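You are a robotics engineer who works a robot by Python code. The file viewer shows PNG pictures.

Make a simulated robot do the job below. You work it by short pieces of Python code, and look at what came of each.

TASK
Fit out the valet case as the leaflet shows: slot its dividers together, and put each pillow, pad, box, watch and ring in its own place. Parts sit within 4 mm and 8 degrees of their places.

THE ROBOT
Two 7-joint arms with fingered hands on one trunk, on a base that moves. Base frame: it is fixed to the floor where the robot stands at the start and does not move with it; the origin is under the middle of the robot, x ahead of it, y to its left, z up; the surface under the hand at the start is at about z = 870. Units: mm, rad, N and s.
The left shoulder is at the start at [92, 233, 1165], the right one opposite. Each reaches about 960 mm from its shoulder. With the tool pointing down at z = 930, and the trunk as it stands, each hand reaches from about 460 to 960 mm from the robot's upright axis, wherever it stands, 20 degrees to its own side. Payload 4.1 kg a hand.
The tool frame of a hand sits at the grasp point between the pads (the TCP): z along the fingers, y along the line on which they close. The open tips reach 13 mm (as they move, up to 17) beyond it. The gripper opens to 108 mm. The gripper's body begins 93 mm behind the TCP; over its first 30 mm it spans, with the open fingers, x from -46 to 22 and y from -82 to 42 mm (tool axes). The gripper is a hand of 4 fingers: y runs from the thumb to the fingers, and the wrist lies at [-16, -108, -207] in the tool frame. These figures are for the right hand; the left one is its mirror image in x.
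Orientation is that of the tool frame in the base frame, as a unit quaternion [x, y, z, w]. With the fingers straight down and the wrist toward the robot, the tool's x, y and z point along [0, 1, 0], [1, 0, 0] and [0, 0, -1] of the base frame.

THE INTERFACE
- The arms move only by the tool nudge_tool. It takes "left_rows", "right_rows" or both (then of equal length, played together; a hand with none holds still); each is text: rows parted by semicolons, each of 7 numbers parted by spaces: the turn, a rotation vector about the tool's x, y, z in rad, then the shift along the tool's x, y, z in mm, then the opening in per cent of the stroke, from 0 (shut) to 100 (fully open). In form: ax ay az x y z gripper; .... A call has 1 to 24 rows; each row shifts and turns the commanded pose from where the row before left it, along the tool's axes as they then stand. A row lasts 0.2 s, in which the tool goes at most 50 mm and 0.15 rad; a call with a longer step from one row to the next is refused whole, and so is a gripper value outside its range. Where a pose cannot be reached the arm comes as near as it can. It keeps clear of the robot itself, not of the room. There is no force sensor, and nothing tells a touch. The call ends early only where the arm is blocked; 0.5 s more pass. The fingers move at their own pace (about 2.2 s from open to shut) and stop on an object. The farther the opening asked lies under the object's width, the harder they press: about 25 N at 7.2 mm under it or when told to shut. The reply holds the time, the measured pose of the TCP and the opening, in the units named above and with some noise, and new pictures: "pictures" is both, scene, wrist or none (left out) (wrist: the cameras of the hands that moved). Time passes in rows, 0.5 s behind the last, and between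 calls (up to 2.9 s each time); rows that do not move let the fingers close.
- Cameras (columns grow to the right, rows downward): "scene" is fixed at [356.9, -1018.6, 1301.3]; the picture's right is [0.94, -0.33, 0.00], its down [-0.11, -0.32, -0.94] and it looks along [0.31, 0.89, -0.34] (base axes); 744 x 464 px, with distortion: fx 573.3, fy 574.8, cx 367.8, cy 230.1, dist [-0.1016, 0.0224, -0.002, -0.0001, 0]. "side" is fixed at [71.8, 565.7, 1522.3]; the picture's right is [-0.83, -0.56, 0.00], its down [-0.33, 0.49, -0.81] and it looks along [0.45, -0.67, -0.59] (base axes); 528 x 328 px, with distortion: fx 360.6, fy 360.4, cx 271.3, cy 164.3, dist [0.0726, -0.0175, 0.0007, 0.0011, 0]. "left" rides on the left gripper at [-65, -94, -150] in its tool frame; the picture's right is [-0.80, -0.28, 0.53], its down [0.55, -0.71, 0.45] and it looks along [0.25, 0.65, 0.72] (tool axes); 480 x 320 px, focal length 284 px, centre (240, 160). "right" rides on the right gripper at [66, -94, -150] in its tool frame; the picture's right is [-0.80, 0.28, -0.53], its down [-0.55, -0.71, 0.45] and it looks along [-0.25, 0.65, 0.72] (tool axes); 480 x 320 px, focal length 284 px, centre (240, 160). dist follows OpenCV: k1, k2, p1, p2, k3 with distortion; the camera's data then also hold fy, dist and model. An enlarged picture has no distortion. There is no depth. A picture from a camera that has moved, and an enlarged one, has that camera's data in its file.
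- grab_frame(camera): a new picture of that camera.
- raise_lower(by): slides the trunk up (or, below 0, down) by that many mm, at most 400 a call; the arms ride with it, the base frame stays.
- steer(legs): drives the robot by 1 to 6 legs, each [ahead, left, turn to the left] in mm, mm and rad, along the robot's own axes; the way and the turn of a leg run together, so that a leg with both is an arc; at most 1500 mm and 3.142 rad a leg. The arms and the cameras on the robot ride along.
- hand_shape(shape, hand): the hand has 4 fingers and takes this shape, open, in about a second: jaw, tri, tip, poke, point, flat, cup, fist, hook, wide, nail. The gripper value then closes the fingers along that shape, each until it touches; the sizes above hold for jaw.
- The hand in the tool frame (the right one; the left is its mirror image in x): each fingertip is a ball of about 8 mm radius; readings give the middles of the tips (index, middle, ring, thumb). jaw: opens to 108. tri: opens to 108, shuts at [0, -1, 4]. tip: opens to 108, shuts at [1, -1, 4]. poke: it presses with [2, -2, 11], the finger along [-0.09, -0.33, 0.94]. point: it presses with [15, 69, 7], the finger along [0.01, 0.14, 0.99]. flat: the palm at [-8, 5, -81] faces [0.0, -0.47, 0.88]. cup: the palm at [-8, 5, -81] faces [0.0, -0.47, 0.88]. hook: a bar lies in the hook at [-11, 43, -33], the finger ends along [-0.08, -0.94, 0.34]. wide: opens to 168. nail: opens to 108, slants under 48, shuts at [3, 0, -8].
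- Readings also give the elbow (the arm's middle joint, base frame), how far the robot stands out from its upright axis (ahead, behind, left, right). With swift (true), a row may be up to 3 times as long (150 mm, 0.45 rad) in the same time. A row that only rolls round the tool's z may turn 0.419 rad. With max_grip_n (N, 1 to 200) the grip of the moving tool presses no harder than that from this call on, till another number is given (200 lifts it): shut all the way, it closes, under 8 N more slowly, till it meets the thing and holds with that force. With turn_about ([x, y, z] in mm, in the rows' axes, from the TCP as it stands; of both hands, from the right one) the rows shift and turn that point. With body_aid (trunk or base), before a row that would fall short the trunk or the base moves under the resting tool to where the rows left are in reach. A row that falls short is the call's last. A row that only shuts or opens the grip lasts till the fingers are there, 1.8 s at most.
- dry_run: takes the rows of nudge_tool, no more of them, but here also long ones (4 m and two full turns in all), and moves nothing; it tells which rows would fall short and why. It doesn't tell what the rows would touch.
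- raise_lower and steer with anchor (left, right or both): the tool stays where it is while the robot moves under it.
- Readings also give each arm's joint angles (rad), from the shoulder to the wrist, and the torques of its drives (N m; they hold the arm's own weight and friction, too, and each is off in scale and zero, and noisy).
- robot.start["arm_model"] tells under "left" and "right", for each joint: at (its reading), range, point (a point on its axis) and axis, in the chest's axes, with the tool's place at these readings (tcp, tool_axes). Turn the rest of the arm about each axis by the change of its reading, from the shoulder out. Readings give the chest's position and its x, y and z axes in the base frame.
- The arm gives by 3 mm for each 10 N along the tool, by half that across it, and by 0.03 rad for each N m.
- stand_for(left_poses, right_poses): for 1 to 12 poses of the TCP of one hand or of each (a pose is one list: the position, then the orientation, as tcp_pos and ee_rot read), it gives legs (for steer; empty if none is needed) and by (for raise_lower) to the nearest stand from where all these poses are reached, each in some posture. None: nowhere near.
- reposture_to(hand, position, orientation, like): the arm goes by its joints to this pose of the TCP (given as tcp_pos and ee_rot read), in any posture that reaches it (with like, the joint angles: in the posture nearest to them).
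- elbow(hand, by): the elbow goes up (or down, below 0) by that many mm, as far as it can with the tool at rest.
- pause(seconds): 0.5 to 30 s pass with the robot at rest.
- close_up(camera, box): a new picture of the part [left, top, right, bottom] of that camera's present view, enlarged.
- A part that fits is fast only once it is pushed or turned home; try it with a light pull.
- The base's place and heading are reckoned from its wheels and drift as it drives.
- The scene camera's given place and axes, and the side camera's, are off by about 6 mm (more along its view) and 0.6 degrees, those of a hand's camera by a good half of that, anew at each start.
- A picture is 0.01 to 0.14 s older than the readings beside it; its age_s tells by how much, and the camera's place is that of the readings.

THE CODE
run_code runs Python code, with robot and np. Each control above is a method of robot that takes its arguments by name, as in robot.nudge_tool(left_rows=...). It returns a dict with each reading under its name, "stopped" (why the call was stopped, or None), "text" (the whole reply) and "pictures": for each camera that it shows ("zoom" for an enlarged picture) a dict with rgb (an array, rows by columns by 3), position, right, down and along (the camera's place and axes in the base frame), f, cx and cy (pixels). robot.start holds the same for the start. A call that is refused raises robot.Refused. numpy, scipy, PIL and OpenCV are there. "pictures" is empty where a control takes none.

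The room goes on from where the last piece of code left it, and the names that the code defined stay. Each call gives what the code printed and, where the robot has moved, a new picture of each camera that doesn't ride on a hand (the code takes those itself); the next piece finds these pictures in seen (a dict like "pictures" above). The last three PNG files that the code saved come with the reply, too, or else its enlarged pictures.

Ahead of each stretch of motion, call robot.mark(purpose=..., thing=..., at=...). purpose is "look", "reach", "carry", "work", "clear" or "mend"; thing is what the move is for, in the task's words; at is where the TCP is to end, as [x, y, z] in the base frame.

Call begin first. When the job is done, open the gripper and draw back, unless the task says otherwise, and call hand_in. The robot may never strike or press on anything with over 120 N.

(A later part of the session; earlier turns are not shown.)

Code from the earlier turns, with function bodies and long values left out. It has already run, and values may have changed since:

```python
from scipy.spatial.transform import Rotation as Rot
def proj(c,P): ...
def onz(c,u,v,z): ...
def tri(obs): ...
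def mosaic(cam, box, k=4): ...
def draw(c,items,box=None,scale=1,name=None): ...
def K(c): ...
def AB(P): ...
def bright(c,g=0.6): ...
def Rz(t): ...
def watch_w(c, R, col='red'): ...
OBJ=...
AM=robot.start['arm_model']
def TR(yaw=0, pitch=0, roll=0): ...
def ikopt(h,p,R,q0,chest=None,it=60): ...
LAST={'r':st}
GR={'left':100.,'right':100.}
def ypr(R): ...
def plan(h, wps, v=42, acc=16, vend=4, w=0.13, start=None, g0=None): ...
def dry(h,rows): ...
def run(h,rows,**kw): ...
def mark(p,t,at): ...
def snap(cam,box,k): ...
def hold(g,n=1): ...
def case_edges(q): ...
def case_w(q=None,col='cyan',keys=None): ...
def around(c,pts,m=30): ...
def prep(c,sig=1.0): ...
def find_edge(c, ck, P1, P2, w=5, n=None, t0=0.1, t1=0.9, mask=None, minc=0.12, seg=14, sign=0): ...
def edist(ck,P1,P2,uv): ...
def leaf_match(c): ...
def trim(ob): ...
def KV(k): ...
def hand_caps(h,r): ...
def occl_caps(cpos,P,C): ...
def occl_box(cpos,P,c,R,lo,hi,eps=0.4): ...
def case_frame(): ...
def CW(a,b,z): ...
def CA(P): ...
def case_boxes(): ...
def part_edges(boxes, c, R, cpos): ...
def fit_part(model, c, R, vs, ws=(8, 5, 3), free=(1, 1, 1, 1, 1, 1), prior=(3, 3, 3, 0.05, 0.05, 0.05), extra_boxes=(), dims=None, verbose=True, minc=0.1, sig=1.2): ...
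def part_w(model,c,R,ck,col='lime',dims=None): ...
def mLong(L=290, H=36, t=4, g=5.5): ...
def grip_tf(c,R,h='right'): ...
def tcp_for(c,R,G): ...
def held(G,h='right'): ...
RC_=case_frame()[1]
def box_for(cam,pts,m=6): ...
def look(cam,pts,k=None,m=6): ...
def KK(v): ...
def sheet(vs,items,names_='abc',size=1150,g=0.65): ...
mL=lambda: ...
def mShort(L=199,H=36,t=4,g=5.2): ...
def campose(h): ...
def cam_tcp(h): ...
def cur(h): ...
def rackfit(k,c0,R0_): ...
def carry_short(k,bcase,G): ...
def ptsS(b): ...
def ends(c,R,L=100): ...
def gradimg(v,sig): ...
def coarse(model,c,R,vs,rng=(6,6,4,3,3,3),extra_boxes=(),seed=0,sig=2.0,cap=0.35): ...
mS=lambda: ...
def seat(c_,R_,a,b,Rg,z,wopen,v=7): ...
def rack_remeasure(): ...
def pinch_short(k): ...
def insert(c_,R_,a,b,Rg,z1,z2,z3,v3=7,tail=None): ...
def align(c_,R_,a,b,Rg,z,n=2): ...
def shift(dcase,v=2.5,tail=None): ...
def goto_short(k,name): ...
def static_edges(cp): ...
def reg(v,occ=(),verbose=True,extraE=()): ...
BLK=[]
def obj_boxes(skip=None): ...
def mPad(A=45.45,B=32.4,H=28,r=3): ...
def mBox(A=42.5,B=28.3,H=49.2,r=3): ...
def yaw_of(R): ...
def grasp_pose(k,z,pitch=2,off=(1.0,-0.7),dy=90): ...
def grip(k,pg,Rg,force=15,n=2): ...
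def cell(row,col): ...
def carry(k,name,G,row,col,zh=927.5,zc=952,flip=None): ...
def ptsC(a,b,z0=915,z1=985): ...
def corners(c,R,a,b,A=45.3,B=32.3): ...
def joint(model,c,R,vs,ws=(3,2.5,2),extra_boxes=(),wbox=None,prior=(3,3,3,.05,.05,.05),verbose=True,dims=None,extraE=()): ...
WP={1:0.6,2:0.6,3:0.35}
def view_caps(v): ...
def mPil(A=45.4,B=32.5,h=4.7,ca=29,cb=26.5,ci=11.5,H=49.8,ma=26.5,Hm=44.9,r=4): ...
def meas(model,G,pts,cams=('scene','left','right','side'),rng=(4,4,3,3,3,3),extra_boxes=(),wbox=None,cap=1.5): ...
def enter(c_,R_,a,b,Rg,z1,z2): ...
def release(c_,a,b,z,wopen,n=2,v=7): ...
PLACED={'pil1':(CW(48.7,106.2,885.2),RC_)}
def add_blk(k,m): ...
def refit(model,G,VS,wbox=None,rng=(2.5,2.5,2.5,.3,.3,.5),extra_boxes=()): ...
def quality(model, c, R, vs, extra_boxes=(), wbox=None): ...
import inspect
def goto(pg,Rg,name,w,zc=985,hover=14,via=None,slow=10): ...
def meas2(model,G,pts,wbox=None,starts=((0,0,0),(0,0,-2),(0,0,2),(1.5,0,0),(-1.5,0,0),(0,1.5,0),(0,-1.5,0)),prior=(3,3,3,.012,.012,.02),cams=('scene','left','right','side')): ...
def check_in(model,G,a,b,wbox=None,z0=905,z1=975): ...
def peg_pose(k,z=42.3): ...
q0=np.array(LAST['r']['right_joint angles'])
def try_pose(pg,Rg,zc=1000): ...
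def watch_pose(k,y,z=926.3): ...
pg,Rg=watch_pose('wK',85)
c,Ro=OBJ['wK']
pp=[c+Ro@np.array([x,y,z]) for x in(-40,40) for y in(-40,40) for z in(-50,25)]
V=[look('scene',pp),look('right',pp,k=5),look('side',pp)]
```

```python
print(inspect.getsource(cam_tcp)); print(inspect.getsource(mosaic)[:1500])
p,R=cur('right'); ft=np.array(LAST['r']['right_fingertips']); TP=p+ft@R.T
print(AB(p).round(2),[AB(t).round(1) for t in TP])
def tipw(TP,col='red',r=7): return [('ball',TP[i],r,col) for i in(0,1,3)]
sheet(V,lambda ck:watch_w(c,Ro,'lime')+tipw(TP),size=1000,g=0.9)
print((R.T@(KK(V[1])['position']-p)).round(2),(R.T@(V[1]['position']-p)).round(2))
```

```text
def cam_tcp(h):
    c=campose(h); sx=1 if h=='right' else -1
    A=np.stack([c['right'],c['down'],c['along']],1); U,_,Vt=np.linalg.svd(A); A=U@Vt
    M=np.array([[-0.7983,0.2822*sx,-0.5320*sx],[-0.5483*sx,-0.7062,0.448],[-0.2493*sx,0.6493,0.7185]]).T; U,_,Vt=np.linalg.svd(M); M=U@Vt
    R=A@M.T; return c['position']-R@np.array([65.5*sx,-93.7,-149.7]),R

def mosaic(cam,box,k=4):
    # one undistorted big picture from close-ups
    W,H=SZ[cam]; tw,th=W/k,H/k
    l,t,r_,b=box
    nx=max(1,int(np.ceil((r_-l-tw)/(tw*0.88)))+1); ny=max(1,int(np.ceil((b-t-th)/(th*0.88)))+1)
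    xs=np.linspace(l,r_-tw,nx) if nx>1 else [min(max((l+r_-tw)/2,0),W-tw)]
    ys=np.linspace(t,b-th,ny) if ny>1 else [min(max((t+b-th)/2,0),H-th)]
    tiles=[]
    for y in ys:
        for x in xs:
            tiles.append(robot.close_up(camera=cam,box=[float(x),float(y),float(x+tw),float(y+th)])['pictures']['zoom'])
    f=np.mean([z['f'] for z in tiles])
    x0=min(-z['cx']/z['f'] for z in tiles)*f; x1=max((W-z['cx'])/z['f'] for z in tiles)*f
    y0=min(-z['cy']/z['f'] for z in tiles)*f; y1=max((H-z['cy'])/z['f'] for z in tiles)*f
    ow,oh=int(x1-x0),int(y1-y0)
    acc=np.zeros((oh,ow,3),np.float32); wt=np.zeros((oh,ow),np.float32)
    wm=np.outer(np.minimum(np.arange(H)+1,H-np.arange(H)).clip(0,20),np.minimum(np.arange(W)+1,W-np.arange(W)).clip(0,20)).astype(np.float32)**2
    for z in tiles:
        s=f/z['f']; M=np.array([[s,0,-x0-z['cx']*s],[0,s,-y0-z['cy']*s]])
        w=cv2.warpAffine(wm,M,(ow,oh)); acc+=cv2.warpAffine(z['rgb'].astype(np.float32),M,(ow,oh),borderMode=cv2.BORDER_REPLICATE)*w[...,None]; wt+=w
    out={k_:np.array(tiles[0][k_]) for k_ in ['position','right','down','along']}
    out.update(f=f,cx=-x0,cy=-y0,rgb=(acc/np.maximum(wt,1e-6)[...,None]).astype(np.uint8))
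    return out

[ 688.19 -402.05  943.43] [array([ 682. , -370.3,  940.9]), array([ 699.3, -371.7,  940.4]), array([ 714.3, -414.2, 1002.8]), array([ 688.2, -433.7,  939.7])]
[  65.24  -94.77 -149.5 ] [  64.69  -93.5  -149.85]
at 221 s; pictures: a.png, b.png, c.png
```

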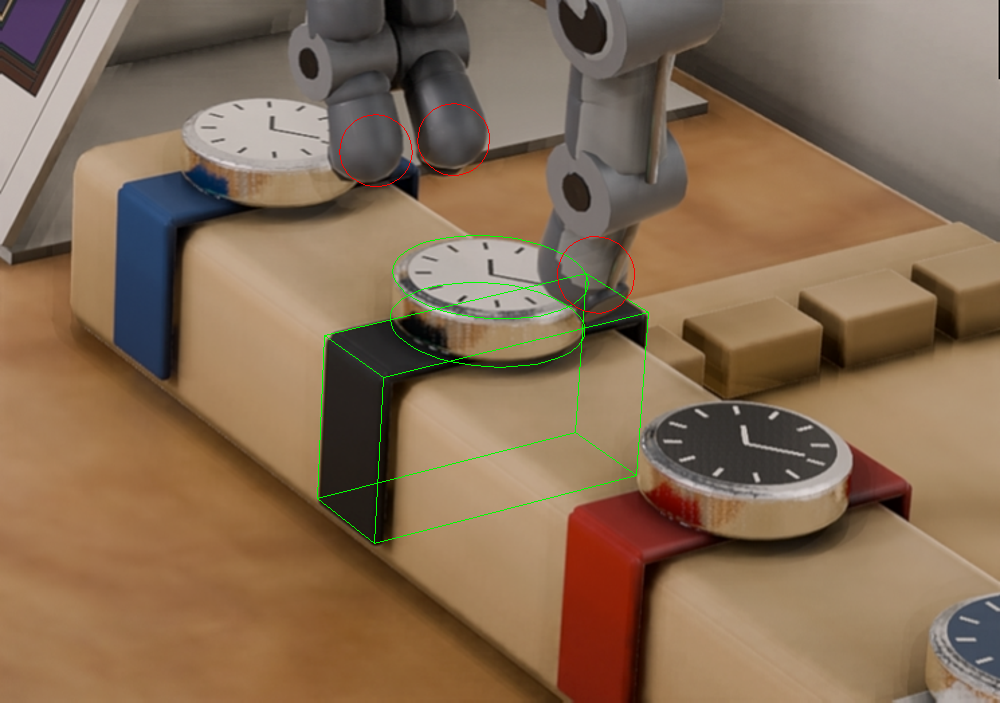

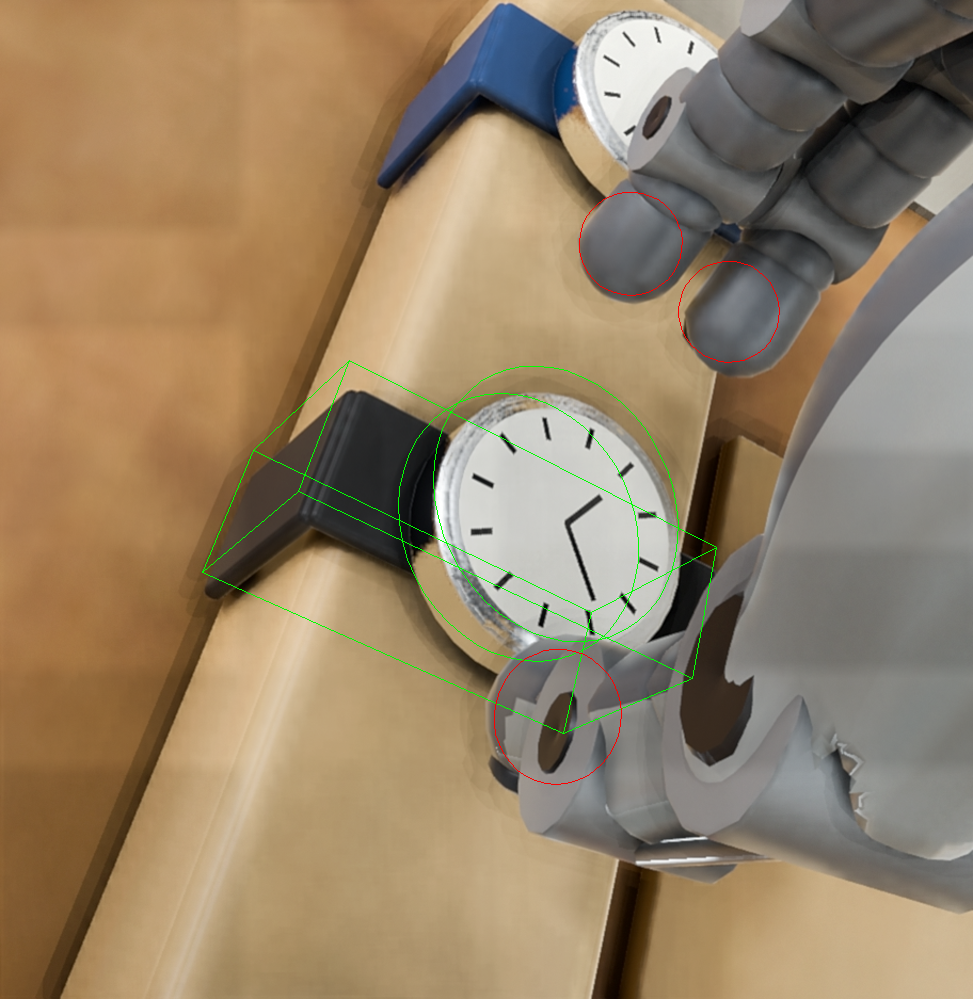

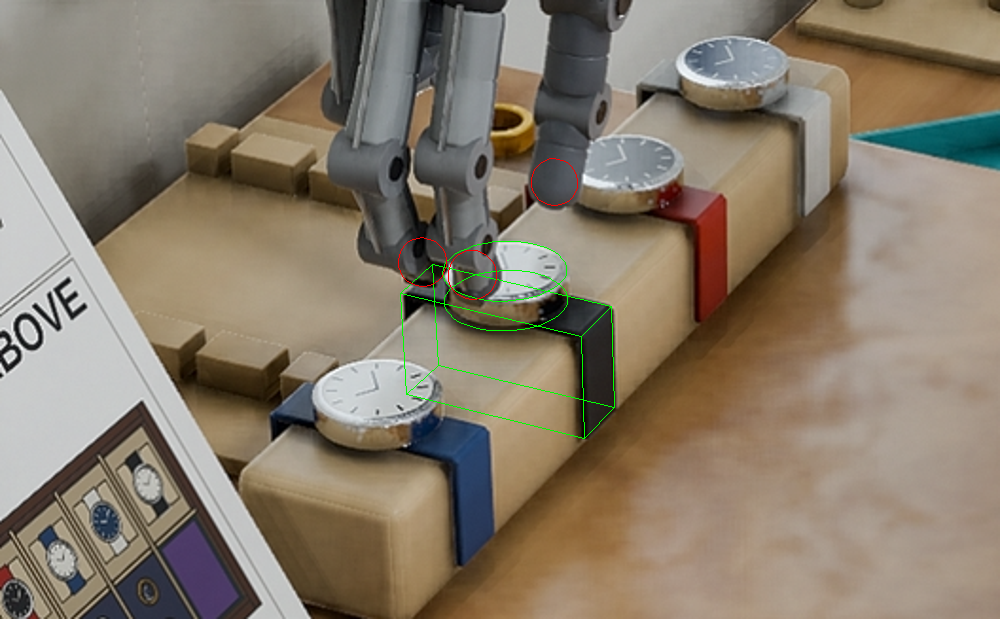

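```python
def Ktool(v,pR=None,h='right'):
    sx=1 if h=='right' else -1; p,R=pR or cur(h)
    M=np.array([[-0.7983,0.2822*sx,-0.5320*sx],[-0.5483*sx,-0.7062,0.448],[-0.2493*sx,0.6493,0.7185]]).T; U,_,Vt=np.linalg.svd(M); A=R@(U@Vt)
    v2=dict(v); v2.pop('_k',None); v2.update(position=p+R@np.array([65.5*sx,-93.7,-149.7]),right=A[:,0],down=A[:,1],along=A[:,2]); return v2
vr=Ktool(V[1]); kr=K(vr); s=1000/937
P=onz(kr,567/s,523/s,925.7); print(AB(P)-AB(p))
P,e=tri([(kr,567/s,523/s),(K(V[0]),492/1.342,273/1.342)]); print(AB(P),e)
sheet([vr],lambda ck:watch_w(np.r_[onz(kr,567/s,523/s,925.7)[:2],925.5],Ro,'lime')+tipw(TP),size=1000,g=0.9)
```

```text
[  0.417057    -1.71044184 -17.73220269]
[ 686.9531808  -404.72405722  928.05742015] [0.7, 0.7]
at 221 s; pictures: a.png
```

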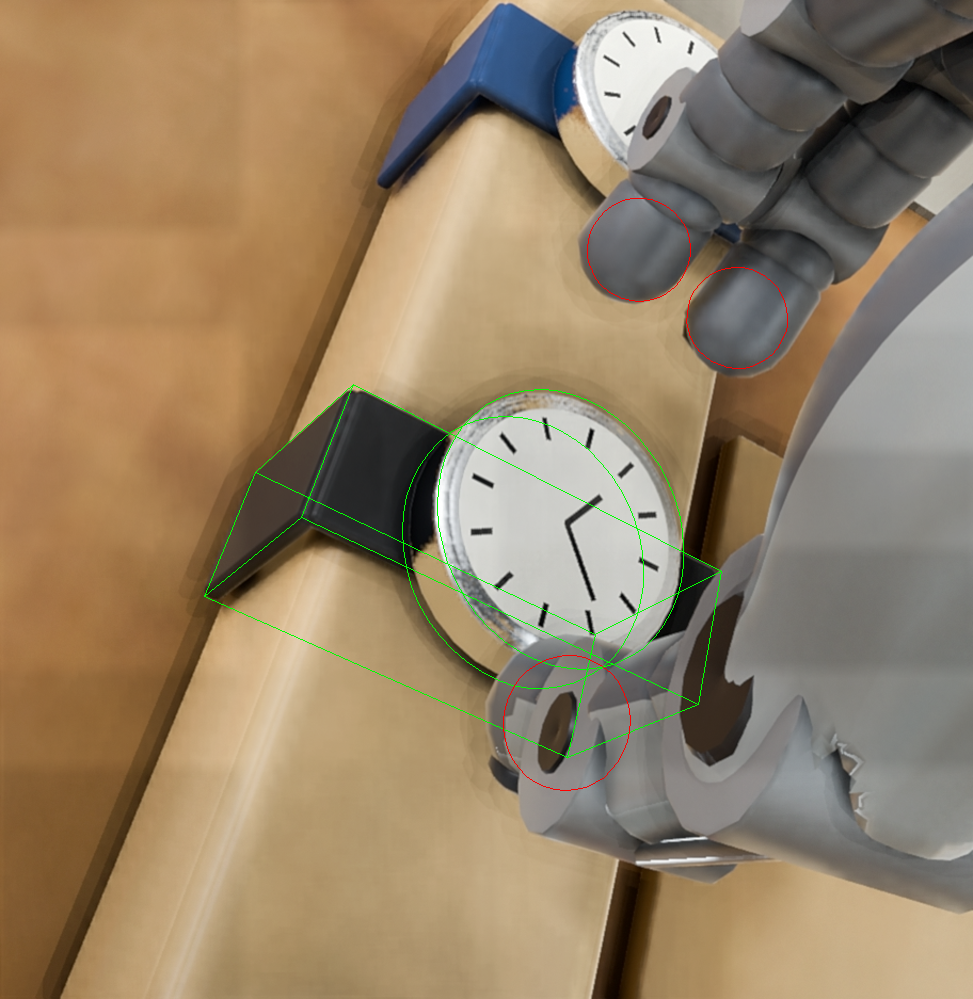

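```python
def grip_rel(Pc,z,off=(0.5,0),force=15,n=2,Rg=None):
    p,R=cur('right'); y=ypr(R)[0]; pg=np.r_[Pc[:2],z]+TR(y)@np.array([off[0],off[1],0])
    rows,_,_=plan('right',[dict(p=np.r_[pg[:2],z+7],R=R if Rg is None else Rg,v=7,r=4),dict(p=pg,v=4)],vend=1.5); rows=np.vstack([rows,hold(GR['right']),hold(0,n)])
    r=run('right',rows,max_grip_n=force); print(r['right_fingertips']); return r
grip_rel(onz(kr,567/s,523/s,925.7),926.2)
V=[look('scene',pp),Ktool(look('right',pp,k=5)),look('side',pp)]
sheet(V,lambda ck:watch_w(c,Ro,'lime'),size=900,g=0.9)
```

```text
right t 224.0 ab [ 687.5 -403.1  926.2] ypr [85.03  2.06 -0.17] w 33.4 q [ 1.2   0.84 -0.98  0.95  2.03 -1.44 -1.37] elb [ 415. -438. 1170.] stop None
[[9.0, 21.8, 4.1], [-9.7, 23.3, 4.3], [-26.1, -7.9, -62.2], [-2.4, -24.8, 3.4]]
at 224 s; pictures: scene, side, a.png, b.png, c.png
```

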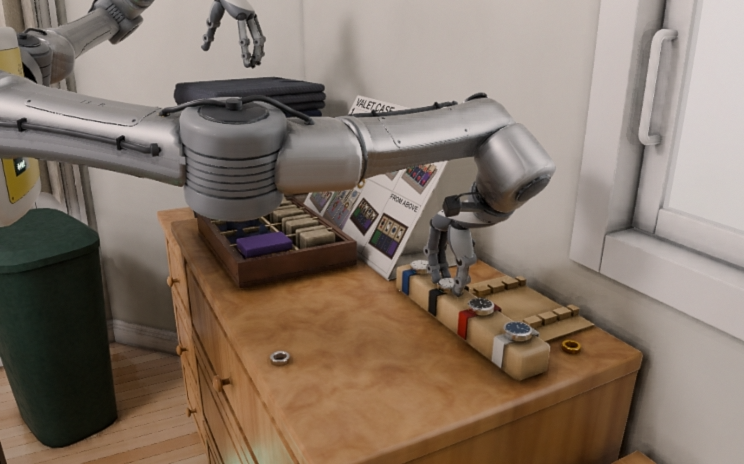

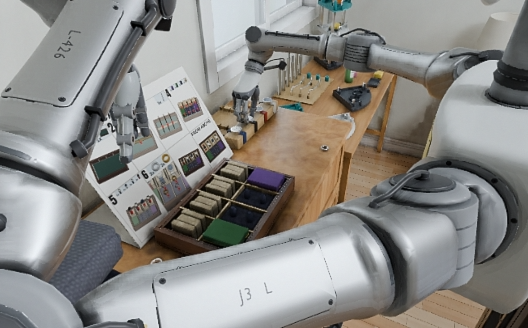

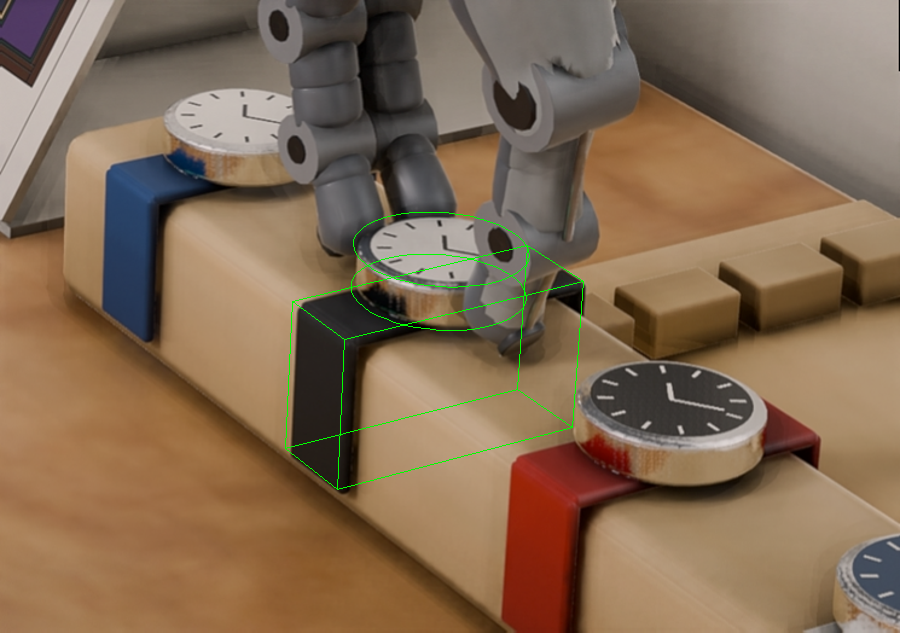

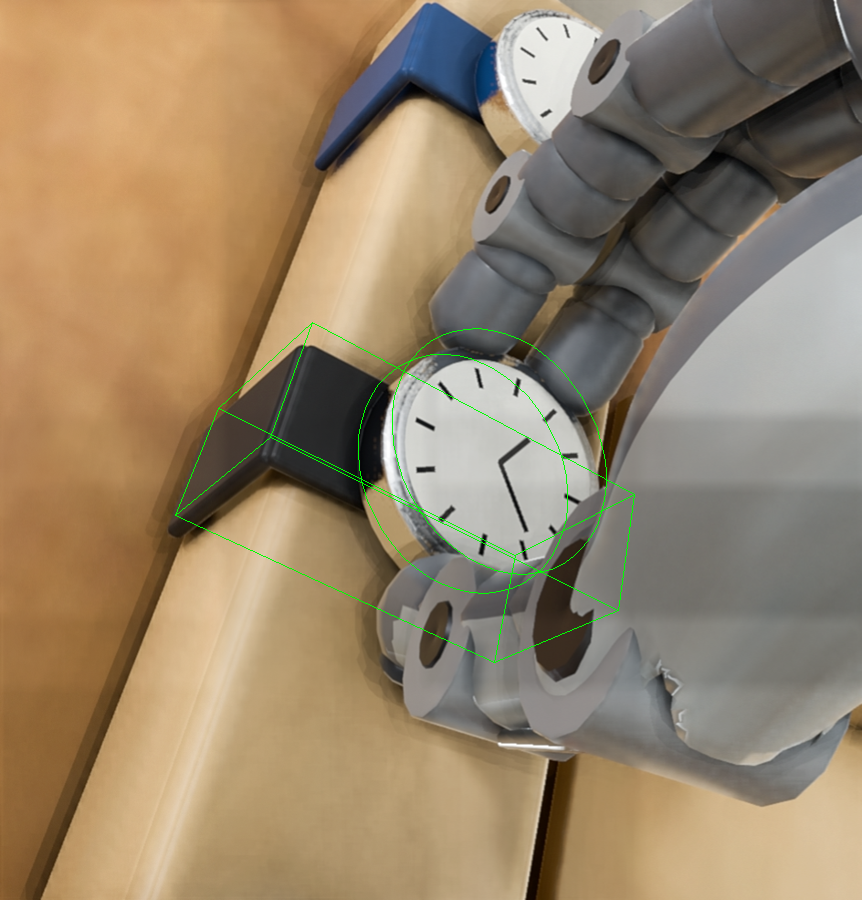

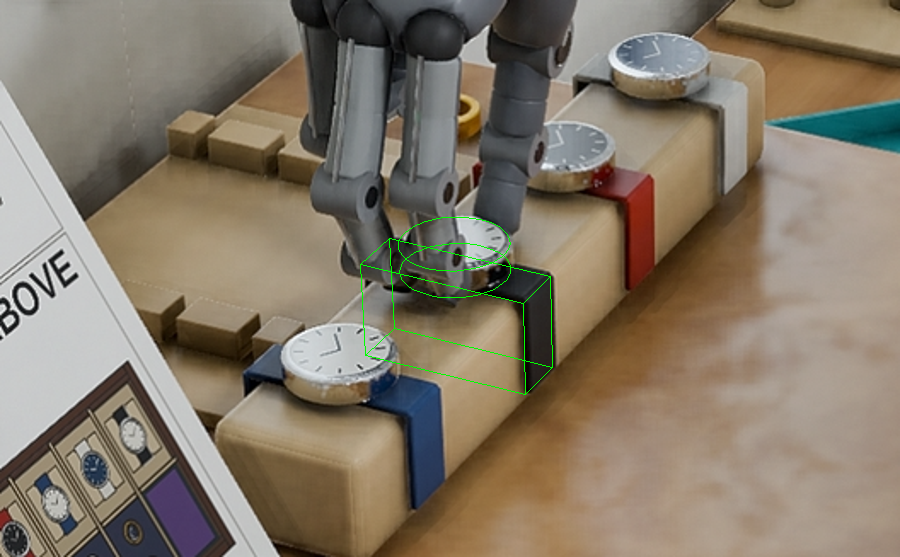

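```python
def mWat(A=30.5,B=10,L=45,t=2.4,rd=16.2,top=10.0):
    th=np.linspace(0,2*np.pi,17)
    lines=[([rd*np.cos(th[i])*1.013,rd*np.sin(th[i])*1.013,0],[rd*np.cos(th[i+1])*1.013,rd*np.sin(th[i+1])*1.013,0],[0,0,1]) for i in range(16)]
    return dict(boxes=[([A-t,-B,-L],[A,B,-top],0.9),([-A,-B,-L],[-A+t,B,-top],0.9),([-A,-B,-top-t],[A,B,-top],0.9),([-17.5,-17.5,-top],[17.5,17.5,-0.3],4.5)],lines=lines,
                skip=lambda q:(q[2]>-top+0.3) or (abs(q[0])<20))
vr=Ktool(V[1]); kr=K(vr); s=900/max(V[1]['rgb'].shape[:2]); p,R=cur('right')
Pc=onz(kr,501/s,462/s,925.6); print(AB(Pc)-AB(p)); G=grip_tf(Pc,Ro); print(G[0])
def carry_w(name,G,col,zh=985,zc=998,via=None):
    a,b=cell(1,col); p,R=cur('right'); c,Ro=held(G); pT,RT=tcp_for(CW(a,b,zh),RC_,G); print(AB(pT).round(1),ypr(RT).round(1))
    wps=[dict(p=p+[0,0,38],r=0,v=12),dict(p=p+[0,0,zc-c[2]],r=22,v=24)]+(via or [])+[dict(p=pT+[0,0,zc-zh],R=RT,r=11),dict(p=pT,v=8)]
    rows,PPp,_=plan('right',wps,v=38,w=0.14); d=dry('right',rows)['text']; print(len(rows),d[:22])
    if not d.startswith('every'): print(d); return False
    mark('carry',name,pT-[0,0,zh-943]); run('right',rows); return True
OBJ.pop('wK'); carry_w('black-strap watch',G,3)
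c,R=held(G); print(CA(c)); pp=ptsC(*cell(1,3),920,1005)
V=[look('scene',pp),look('left',pp),Ktool(snap('right',[100,80,400,320],4)),look('side',pp)]
sheet(V[:3],lambda ck:part_w(mWat,c,R,ck),size=900,g=0.8)
```

```text
[ 1.1802523  -0.46558635 -1.35705617]
[-1.21266511 -0.4125868   1.34557907]
[ 581.6 -125.2  986.4] [85.8  2.1 -0.1]
16 every row is in reach

right t 228.5 ab [ 581.6 -123.8  985.7] ypr [85.49  2.29 -0.19] w 30.3 q [ 1.26  0.87 -1.12  1.88  1.78 -1.   -0.48] elb [ 412. -438. 1193.] stop None
[  49.18749403 -105.35487077  984.3989833 ]
at 228 s; pictures: scene, side, a.png, b.png, c.png
```

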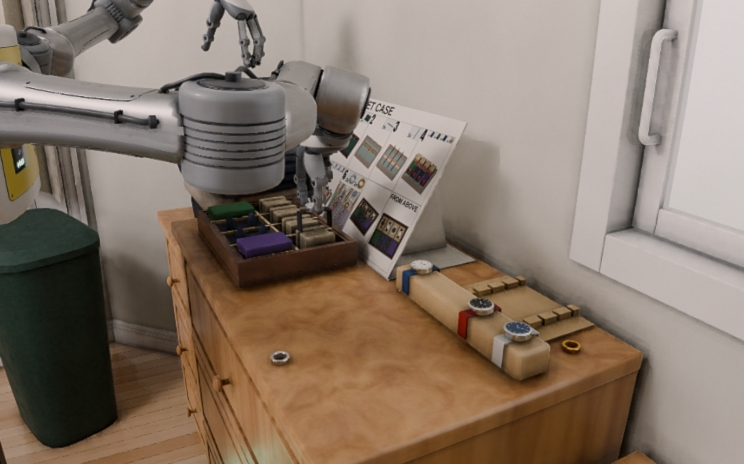

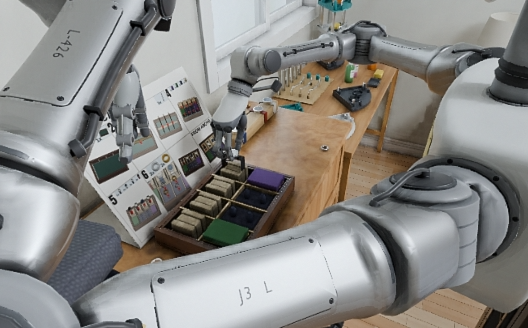

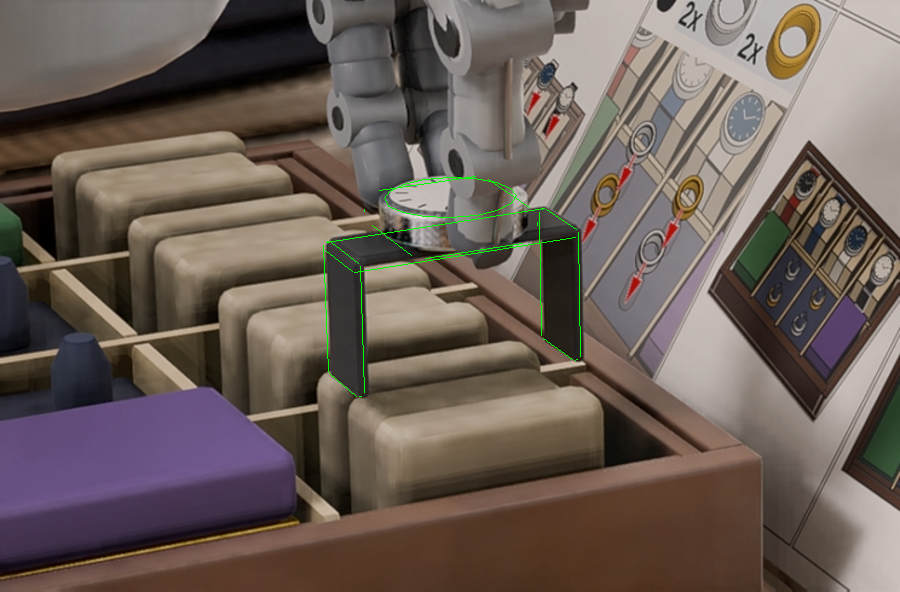

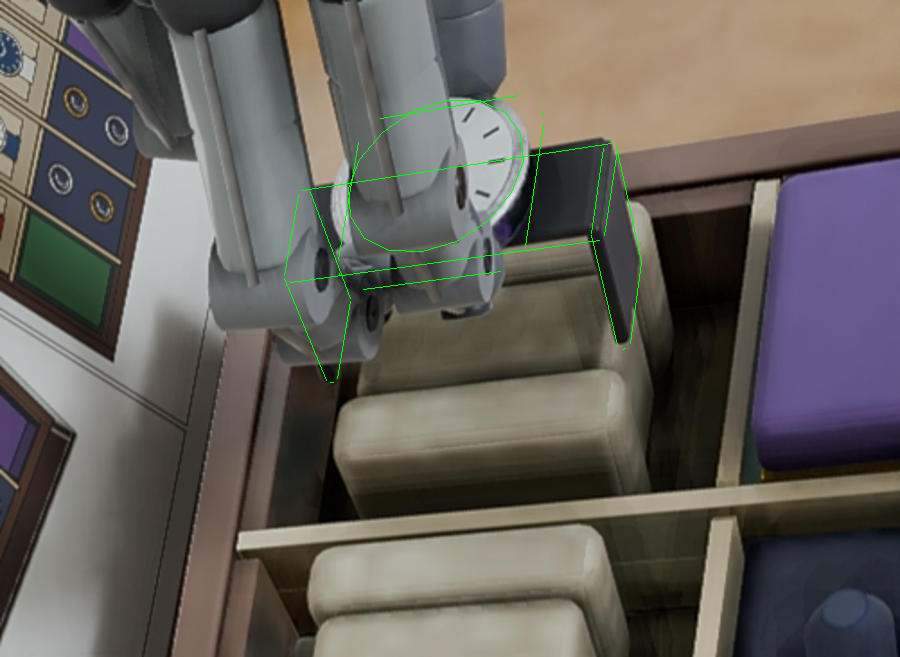

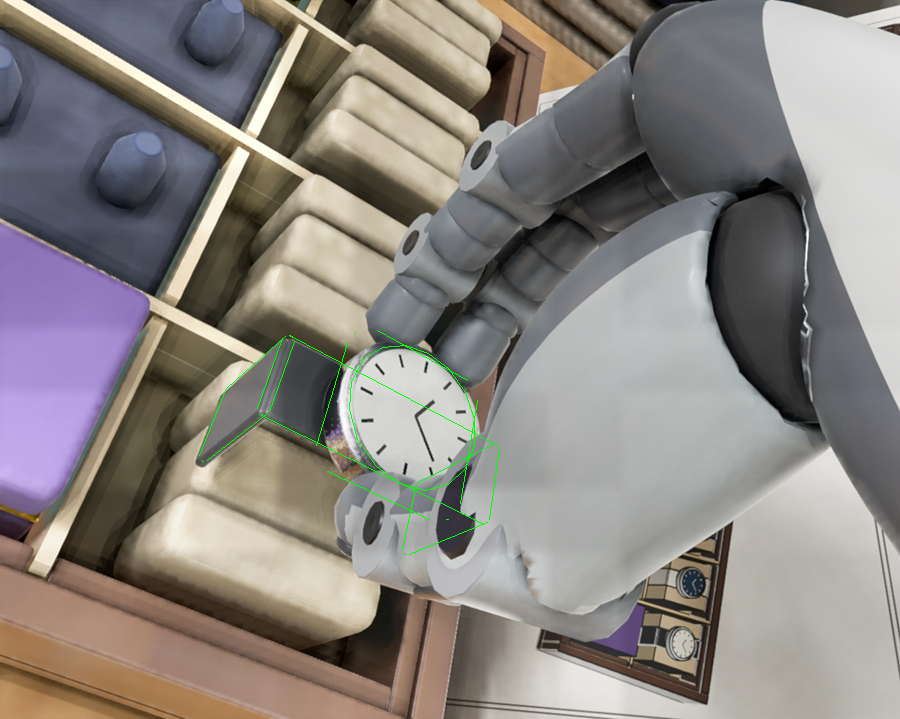

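```python
def views4(pts):
    return [look('scene',pts),look('left',[CW(a,b,z) for a in(-112,112) for b in(-160,160) for z in(905,960)]+list(pts)),snap('right',[0,20,400,320],3),look('side',pts)]
def fit_placed(k,model,VS,extra=(),wbox=None):
    global BLK
    old=BLK; c,R=PLACED[k]; BLK=[b for b in old if np.linalg.norm(b[0]-c)>1e-6]
    try: c1,R1=joint(model,c,R,VS,ws=(3,2),wbox=wbox,prior=(1,1,.15,.001,.001,.01),extra_boxes=list(extra))
    finally: BLK=old
    return c1,R1
def meas_w(G,col,k,rng=(2.5,2.5,2.5,3,3,3),pil=True):
    c,R=held(G) if isinstance(G,tuple) else G
    VS=views4(ptsC(*cell(1,col),915,1005)); occ=[(c,R,np.array(b[0])-3,np.array(b[1])+3) for b in mWat()['boxes']]
    for v in VS:
        if v['cam'] in('left','right'): reg(v,occ,verbose=False)
    print('pred',CA(c).round(2),np.degrees(Rot.from_matrix(RC_.T@R).as_euler('xyz')).round(2))
    c,R=coarse(mWat,c,R,VS,rng=rng,extra_boxes=BLK,cap=1.5,sig=1.6)
    c,R=joint(mWat,c,R,VS,ws=(2.5,2)); print(quality(mWat,c,R,VS))
    cp=None
    if pil: cp=fit_placed(k,mPil,VS,extra=[(c,R,np.array(b[0])-1,np.array(b[1])+1) for b in mWat()['boxes']],wbox=WP)
    return c,R,VS,cp
c_,R_,VS,cp=meas_w(G,3,'pil4')
def crop_sheet(VS,items,pts,names='abc',size=800,g=0.8):
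    for v,n in zip(VS,names):
        ck=KK(v); uv=proj(ck,np.array(pts)); H,Wd=v['rgb'].shape[:2]
        box=[max(0,uv[:,0].min()),max(0,uv[:,1].min()),min(Wd,uv[:,0].max()),min(H,uv[:,1].max())]
        draw(bright(ck,g),items(ck),box=box,scale=min(3,size/max(box[2]-box[0],box[3]-box[1])),name=n+'.png')
def wpts(col,z0=915,z1=995): 
    a,b=cell(1,col); return [CW(a+x,b+y,z) for x in(-42,42) for y in(-32,32) for z in(z0,z1)]
crop_sheet(VS[:3],lambda ck:part_w(mWat,c_,R_,ck)+part_w(mPil,*cp,ck,'red'),wpts(3),size=950)
```

```text
pred [  49.19 -105.35  984.4 ] [ 0.1  -0.08 -0.19]
coarse [ 0.64  0.68  0.35 -1.25  0.67  0.52] score 0.68 (start 0.60)
joint [  50.12 -104.44  984.89] [-2.48  0.91  0.25] {'scene': (32, 0.36), 'left': (17, 0.74), 'right': (30, 0.46), 'side': (18, 0.52)} {'left': (320, [0.1, 0.0, -0.0]), 'right': (196, [1.6, -1.8, 0.6])} {}
(1.6608082119919858, {'scene': 1.66, 'left': 1.5, 'right': 1.26, 'side': 2.1})
joint [  48.77 -106.75  885.74] [ 0.01  0.   -0.41] {'scene': (33, 0.6), 'left': (30, 0.71), 'right': (19, 0.68), 'side': (24, 0.57)} {'left': (320, [0.1, 0.0, -0.1]), 'right': (197, [0.7, -2.1, 0.3])} {}
at 228 s; pictures: a.png, b.png, c.png
```

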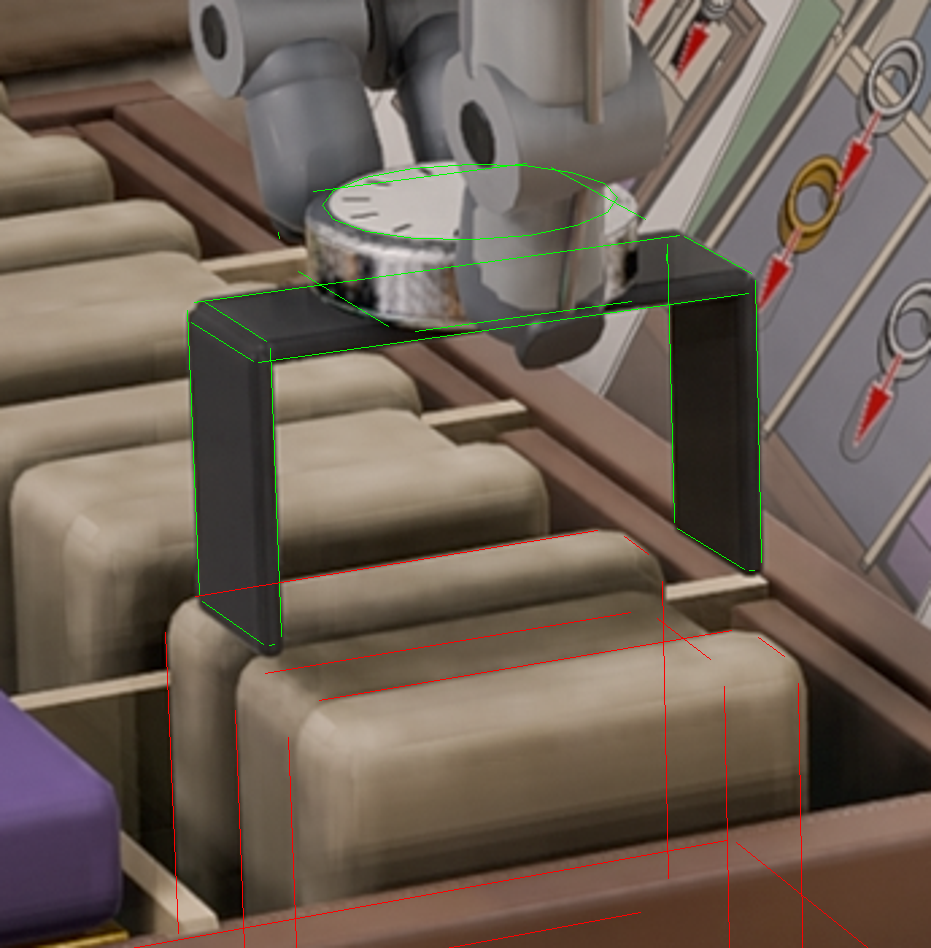

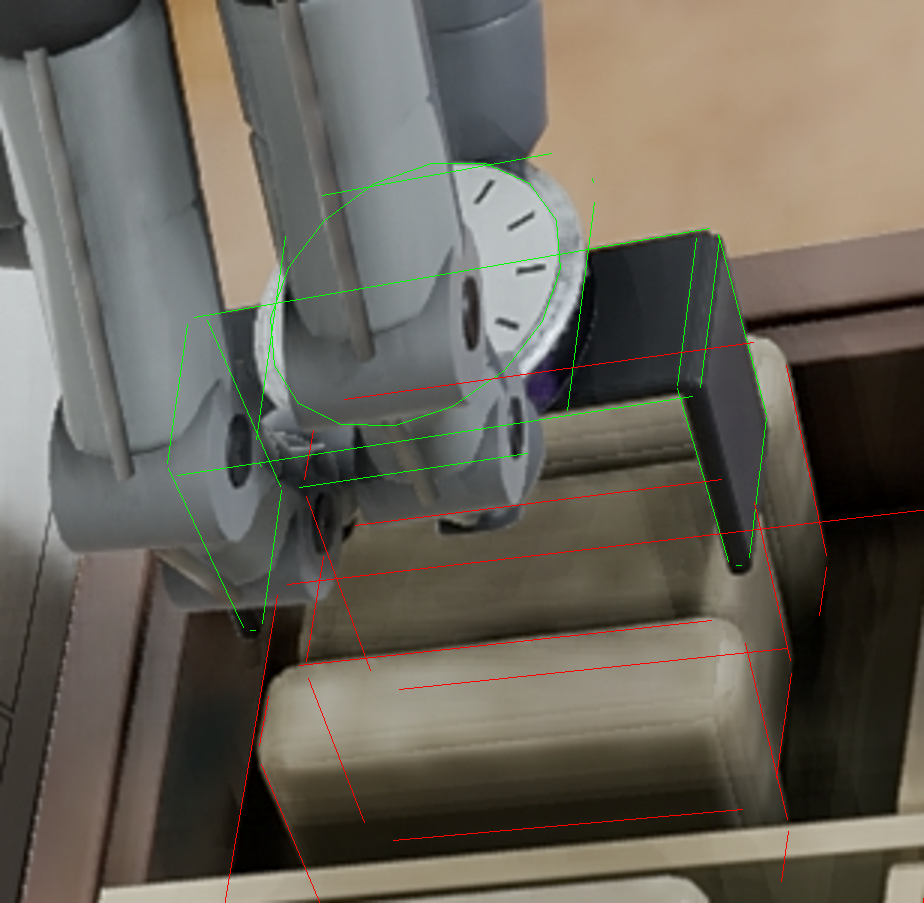

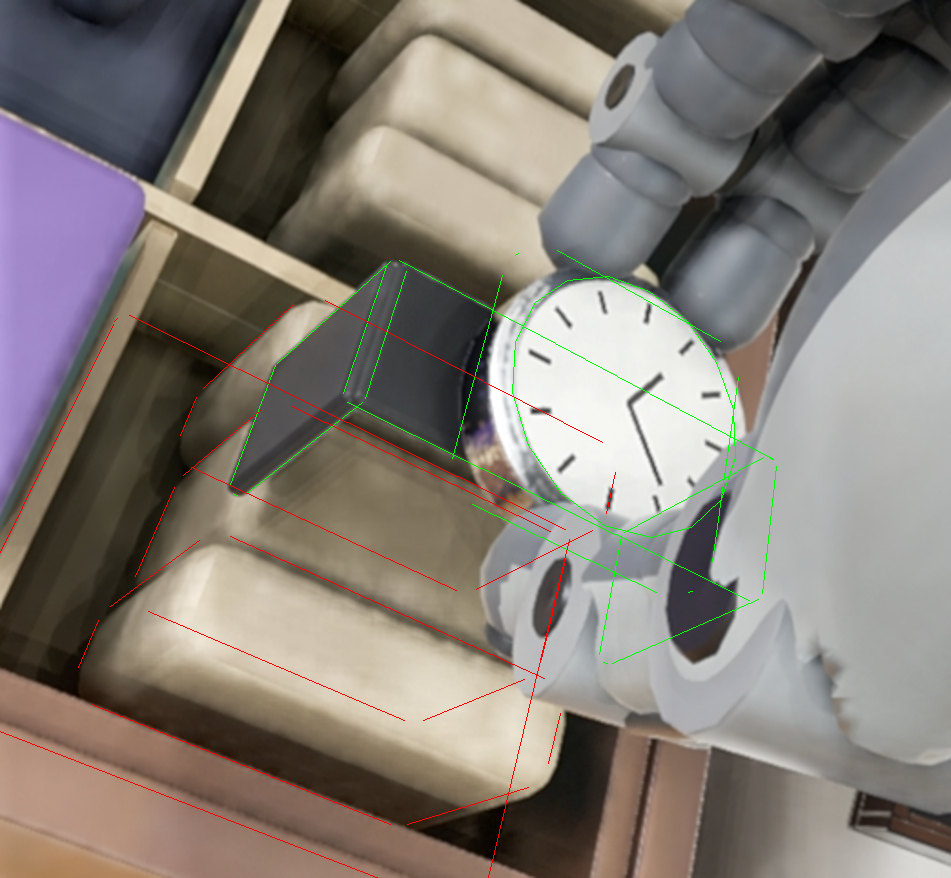

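```python
_mW=mWat
def mWat(A=30.6,B=10,L=45.7,t=2.4,rd=16.2,top=10.0): return _mW(A,B,L,t,rd,top)
a_,b_=48.7,-106.7; Rt=RC_@Rz(np.radians(-0.2))
G=grip_tf(c_,R_); p1,R1=tcp_for(CW(a_,b_,981.5),Rt,G); p2,_=tcp_for(CW(a_,b_,968),Rt,G)
rows,_,_=plan('right',[dict(p=p1,R=R1,r=0,v=2.5),dict(p=p2,v=4)],vend=2,w=0.6); run('right',rows)
c_,R_,VS,_=meas_w(G,3,'pil4',rng=(1.5,1.5,1.5,2,2,2),pil=False)
crop_sheet(VS[:3],lambda ck:part_w(mWat,c_,R_,ck),wpts(3),size=850)
```

```text
right t 230.2 ab [ 582.4 -126.4  968.7] ypr [85.18  4.79 -0.83] w 30.6 q [ 1.2   0.88 -1.11  1.89  1.77 -0.95 -0.51] elb [ 408. -446. 1178.] stop None
pred [  49.67 -107.16  967.92] [-0.02  0.03 -0.13]
coarse [-0.38 -0.5  -0.25  1.62  0.11  0.41] score 0.63 (start 0.51)
joint [  49.16 -107.27  967.66] [0.34 0.11 0.34] {'scene': (27, 0.44), 'left': (15, 0.68), 'right': (29, 0.65), 'side': (16, 0.44)} {'left': (320, [0.2, 0.1, -0.2]), 'right': (192, [1.7, -1.8, 0.4])} {}
(1.240599143145759, {'scene': 1.47, 'left': 0.84, 'right': 1.0, 'side': 1.48})
at 230 s; pictures: scene, side, a.png, b.png, c.png
```

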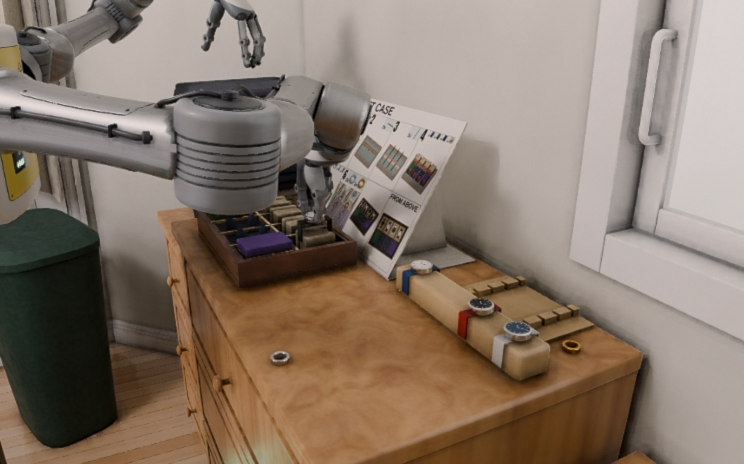

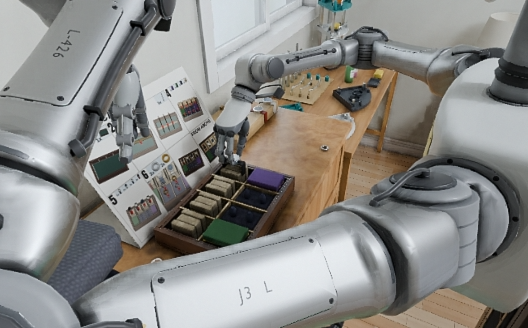

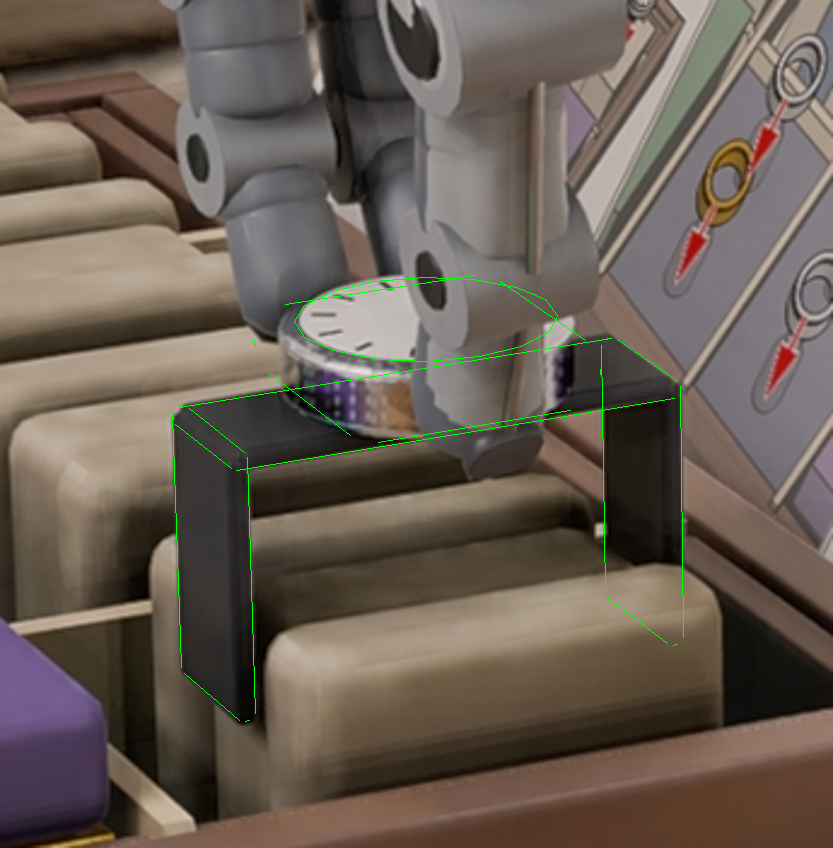

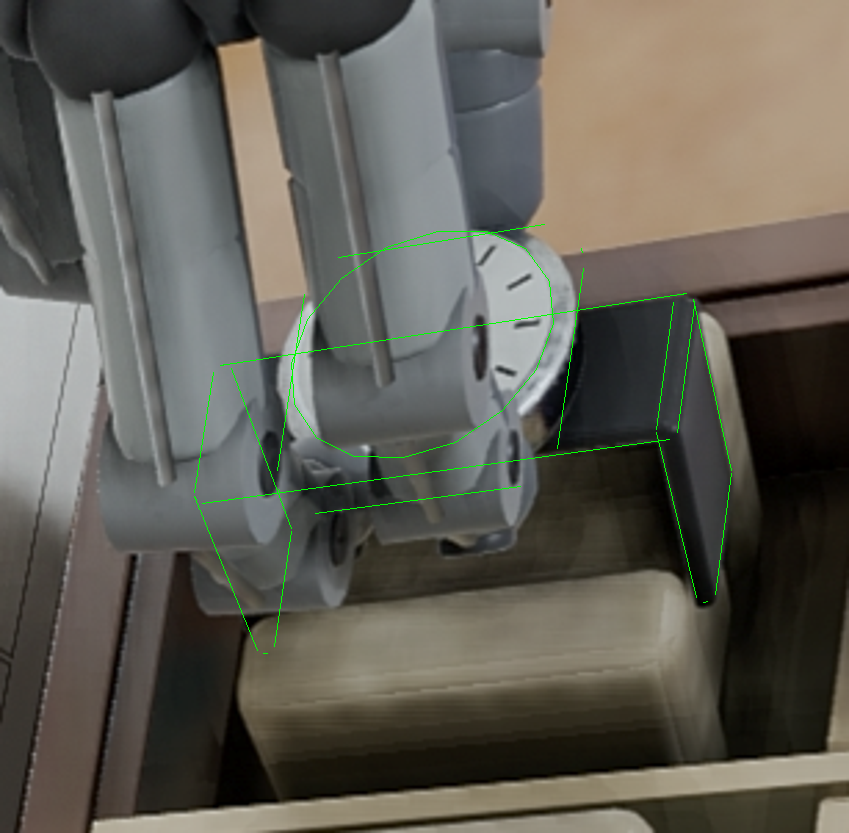

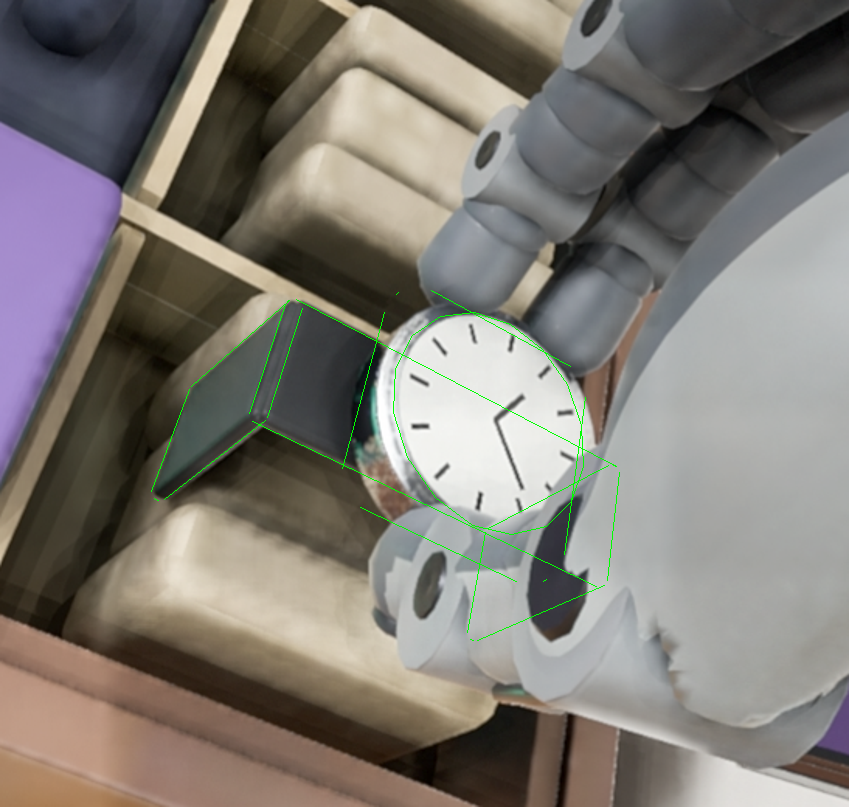

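```python
release(c_,48.7,-106.7,945.6,44,n=2,v=5)
print(LAST['r']['right_fingertips'])
c,R=CW(48.7,-106.7,944),Rt
c_,R_,VS,_=meas_w((c,R) and [c,R],3,'pil4',rng=(1.5,1.5,3,2,2,2),pil=False)
crop_sheet(VS[:3],lambda ck:part_w(mWat,c_,R_,ck),wpts(3,915,965),size=850)
```

```text
right t 233.1 ab [ 580.  -126.8  946.4] ypr [85.06  4.79 -0.83] w 45.2 q [ 1.19  0.88 -1.15  1.88  1.76 -0.91 -0.53] elb [ 406. -447. 1171.] stop None
[[9.5, 30.4, 4.2], [-9.4, 30.0, 3.5], [-27.3, -8.1, -60.3], [-2.2, -32.2, 2.3]]
pred [  48.7 -106.7  944. ] [ 0.   0.  -0.2]
coarse [ 0.05 -1.11  2.04 -0.23  1.09  1.62] score 0.55 (start 0.33)
joint [  48.91 -107.96  945.95] [-0.48  1.29  0.29] {'scene': (17, 0.3), 'left': (15, 0.47), 'right': (25, 0.32), 'side': (18, 0.81)} {'left': (319, [0.1, 0.0, -0.1]), 'right': (168, [0.5, -2.4, 0.6])} {}
(0.8350190590687011, {'scene': 1.15, 'left': 0.74, 'right': 0.77, 'side': 0.73})
at 233 s; pictures: scene, side, a.png, b.png, c.png
```

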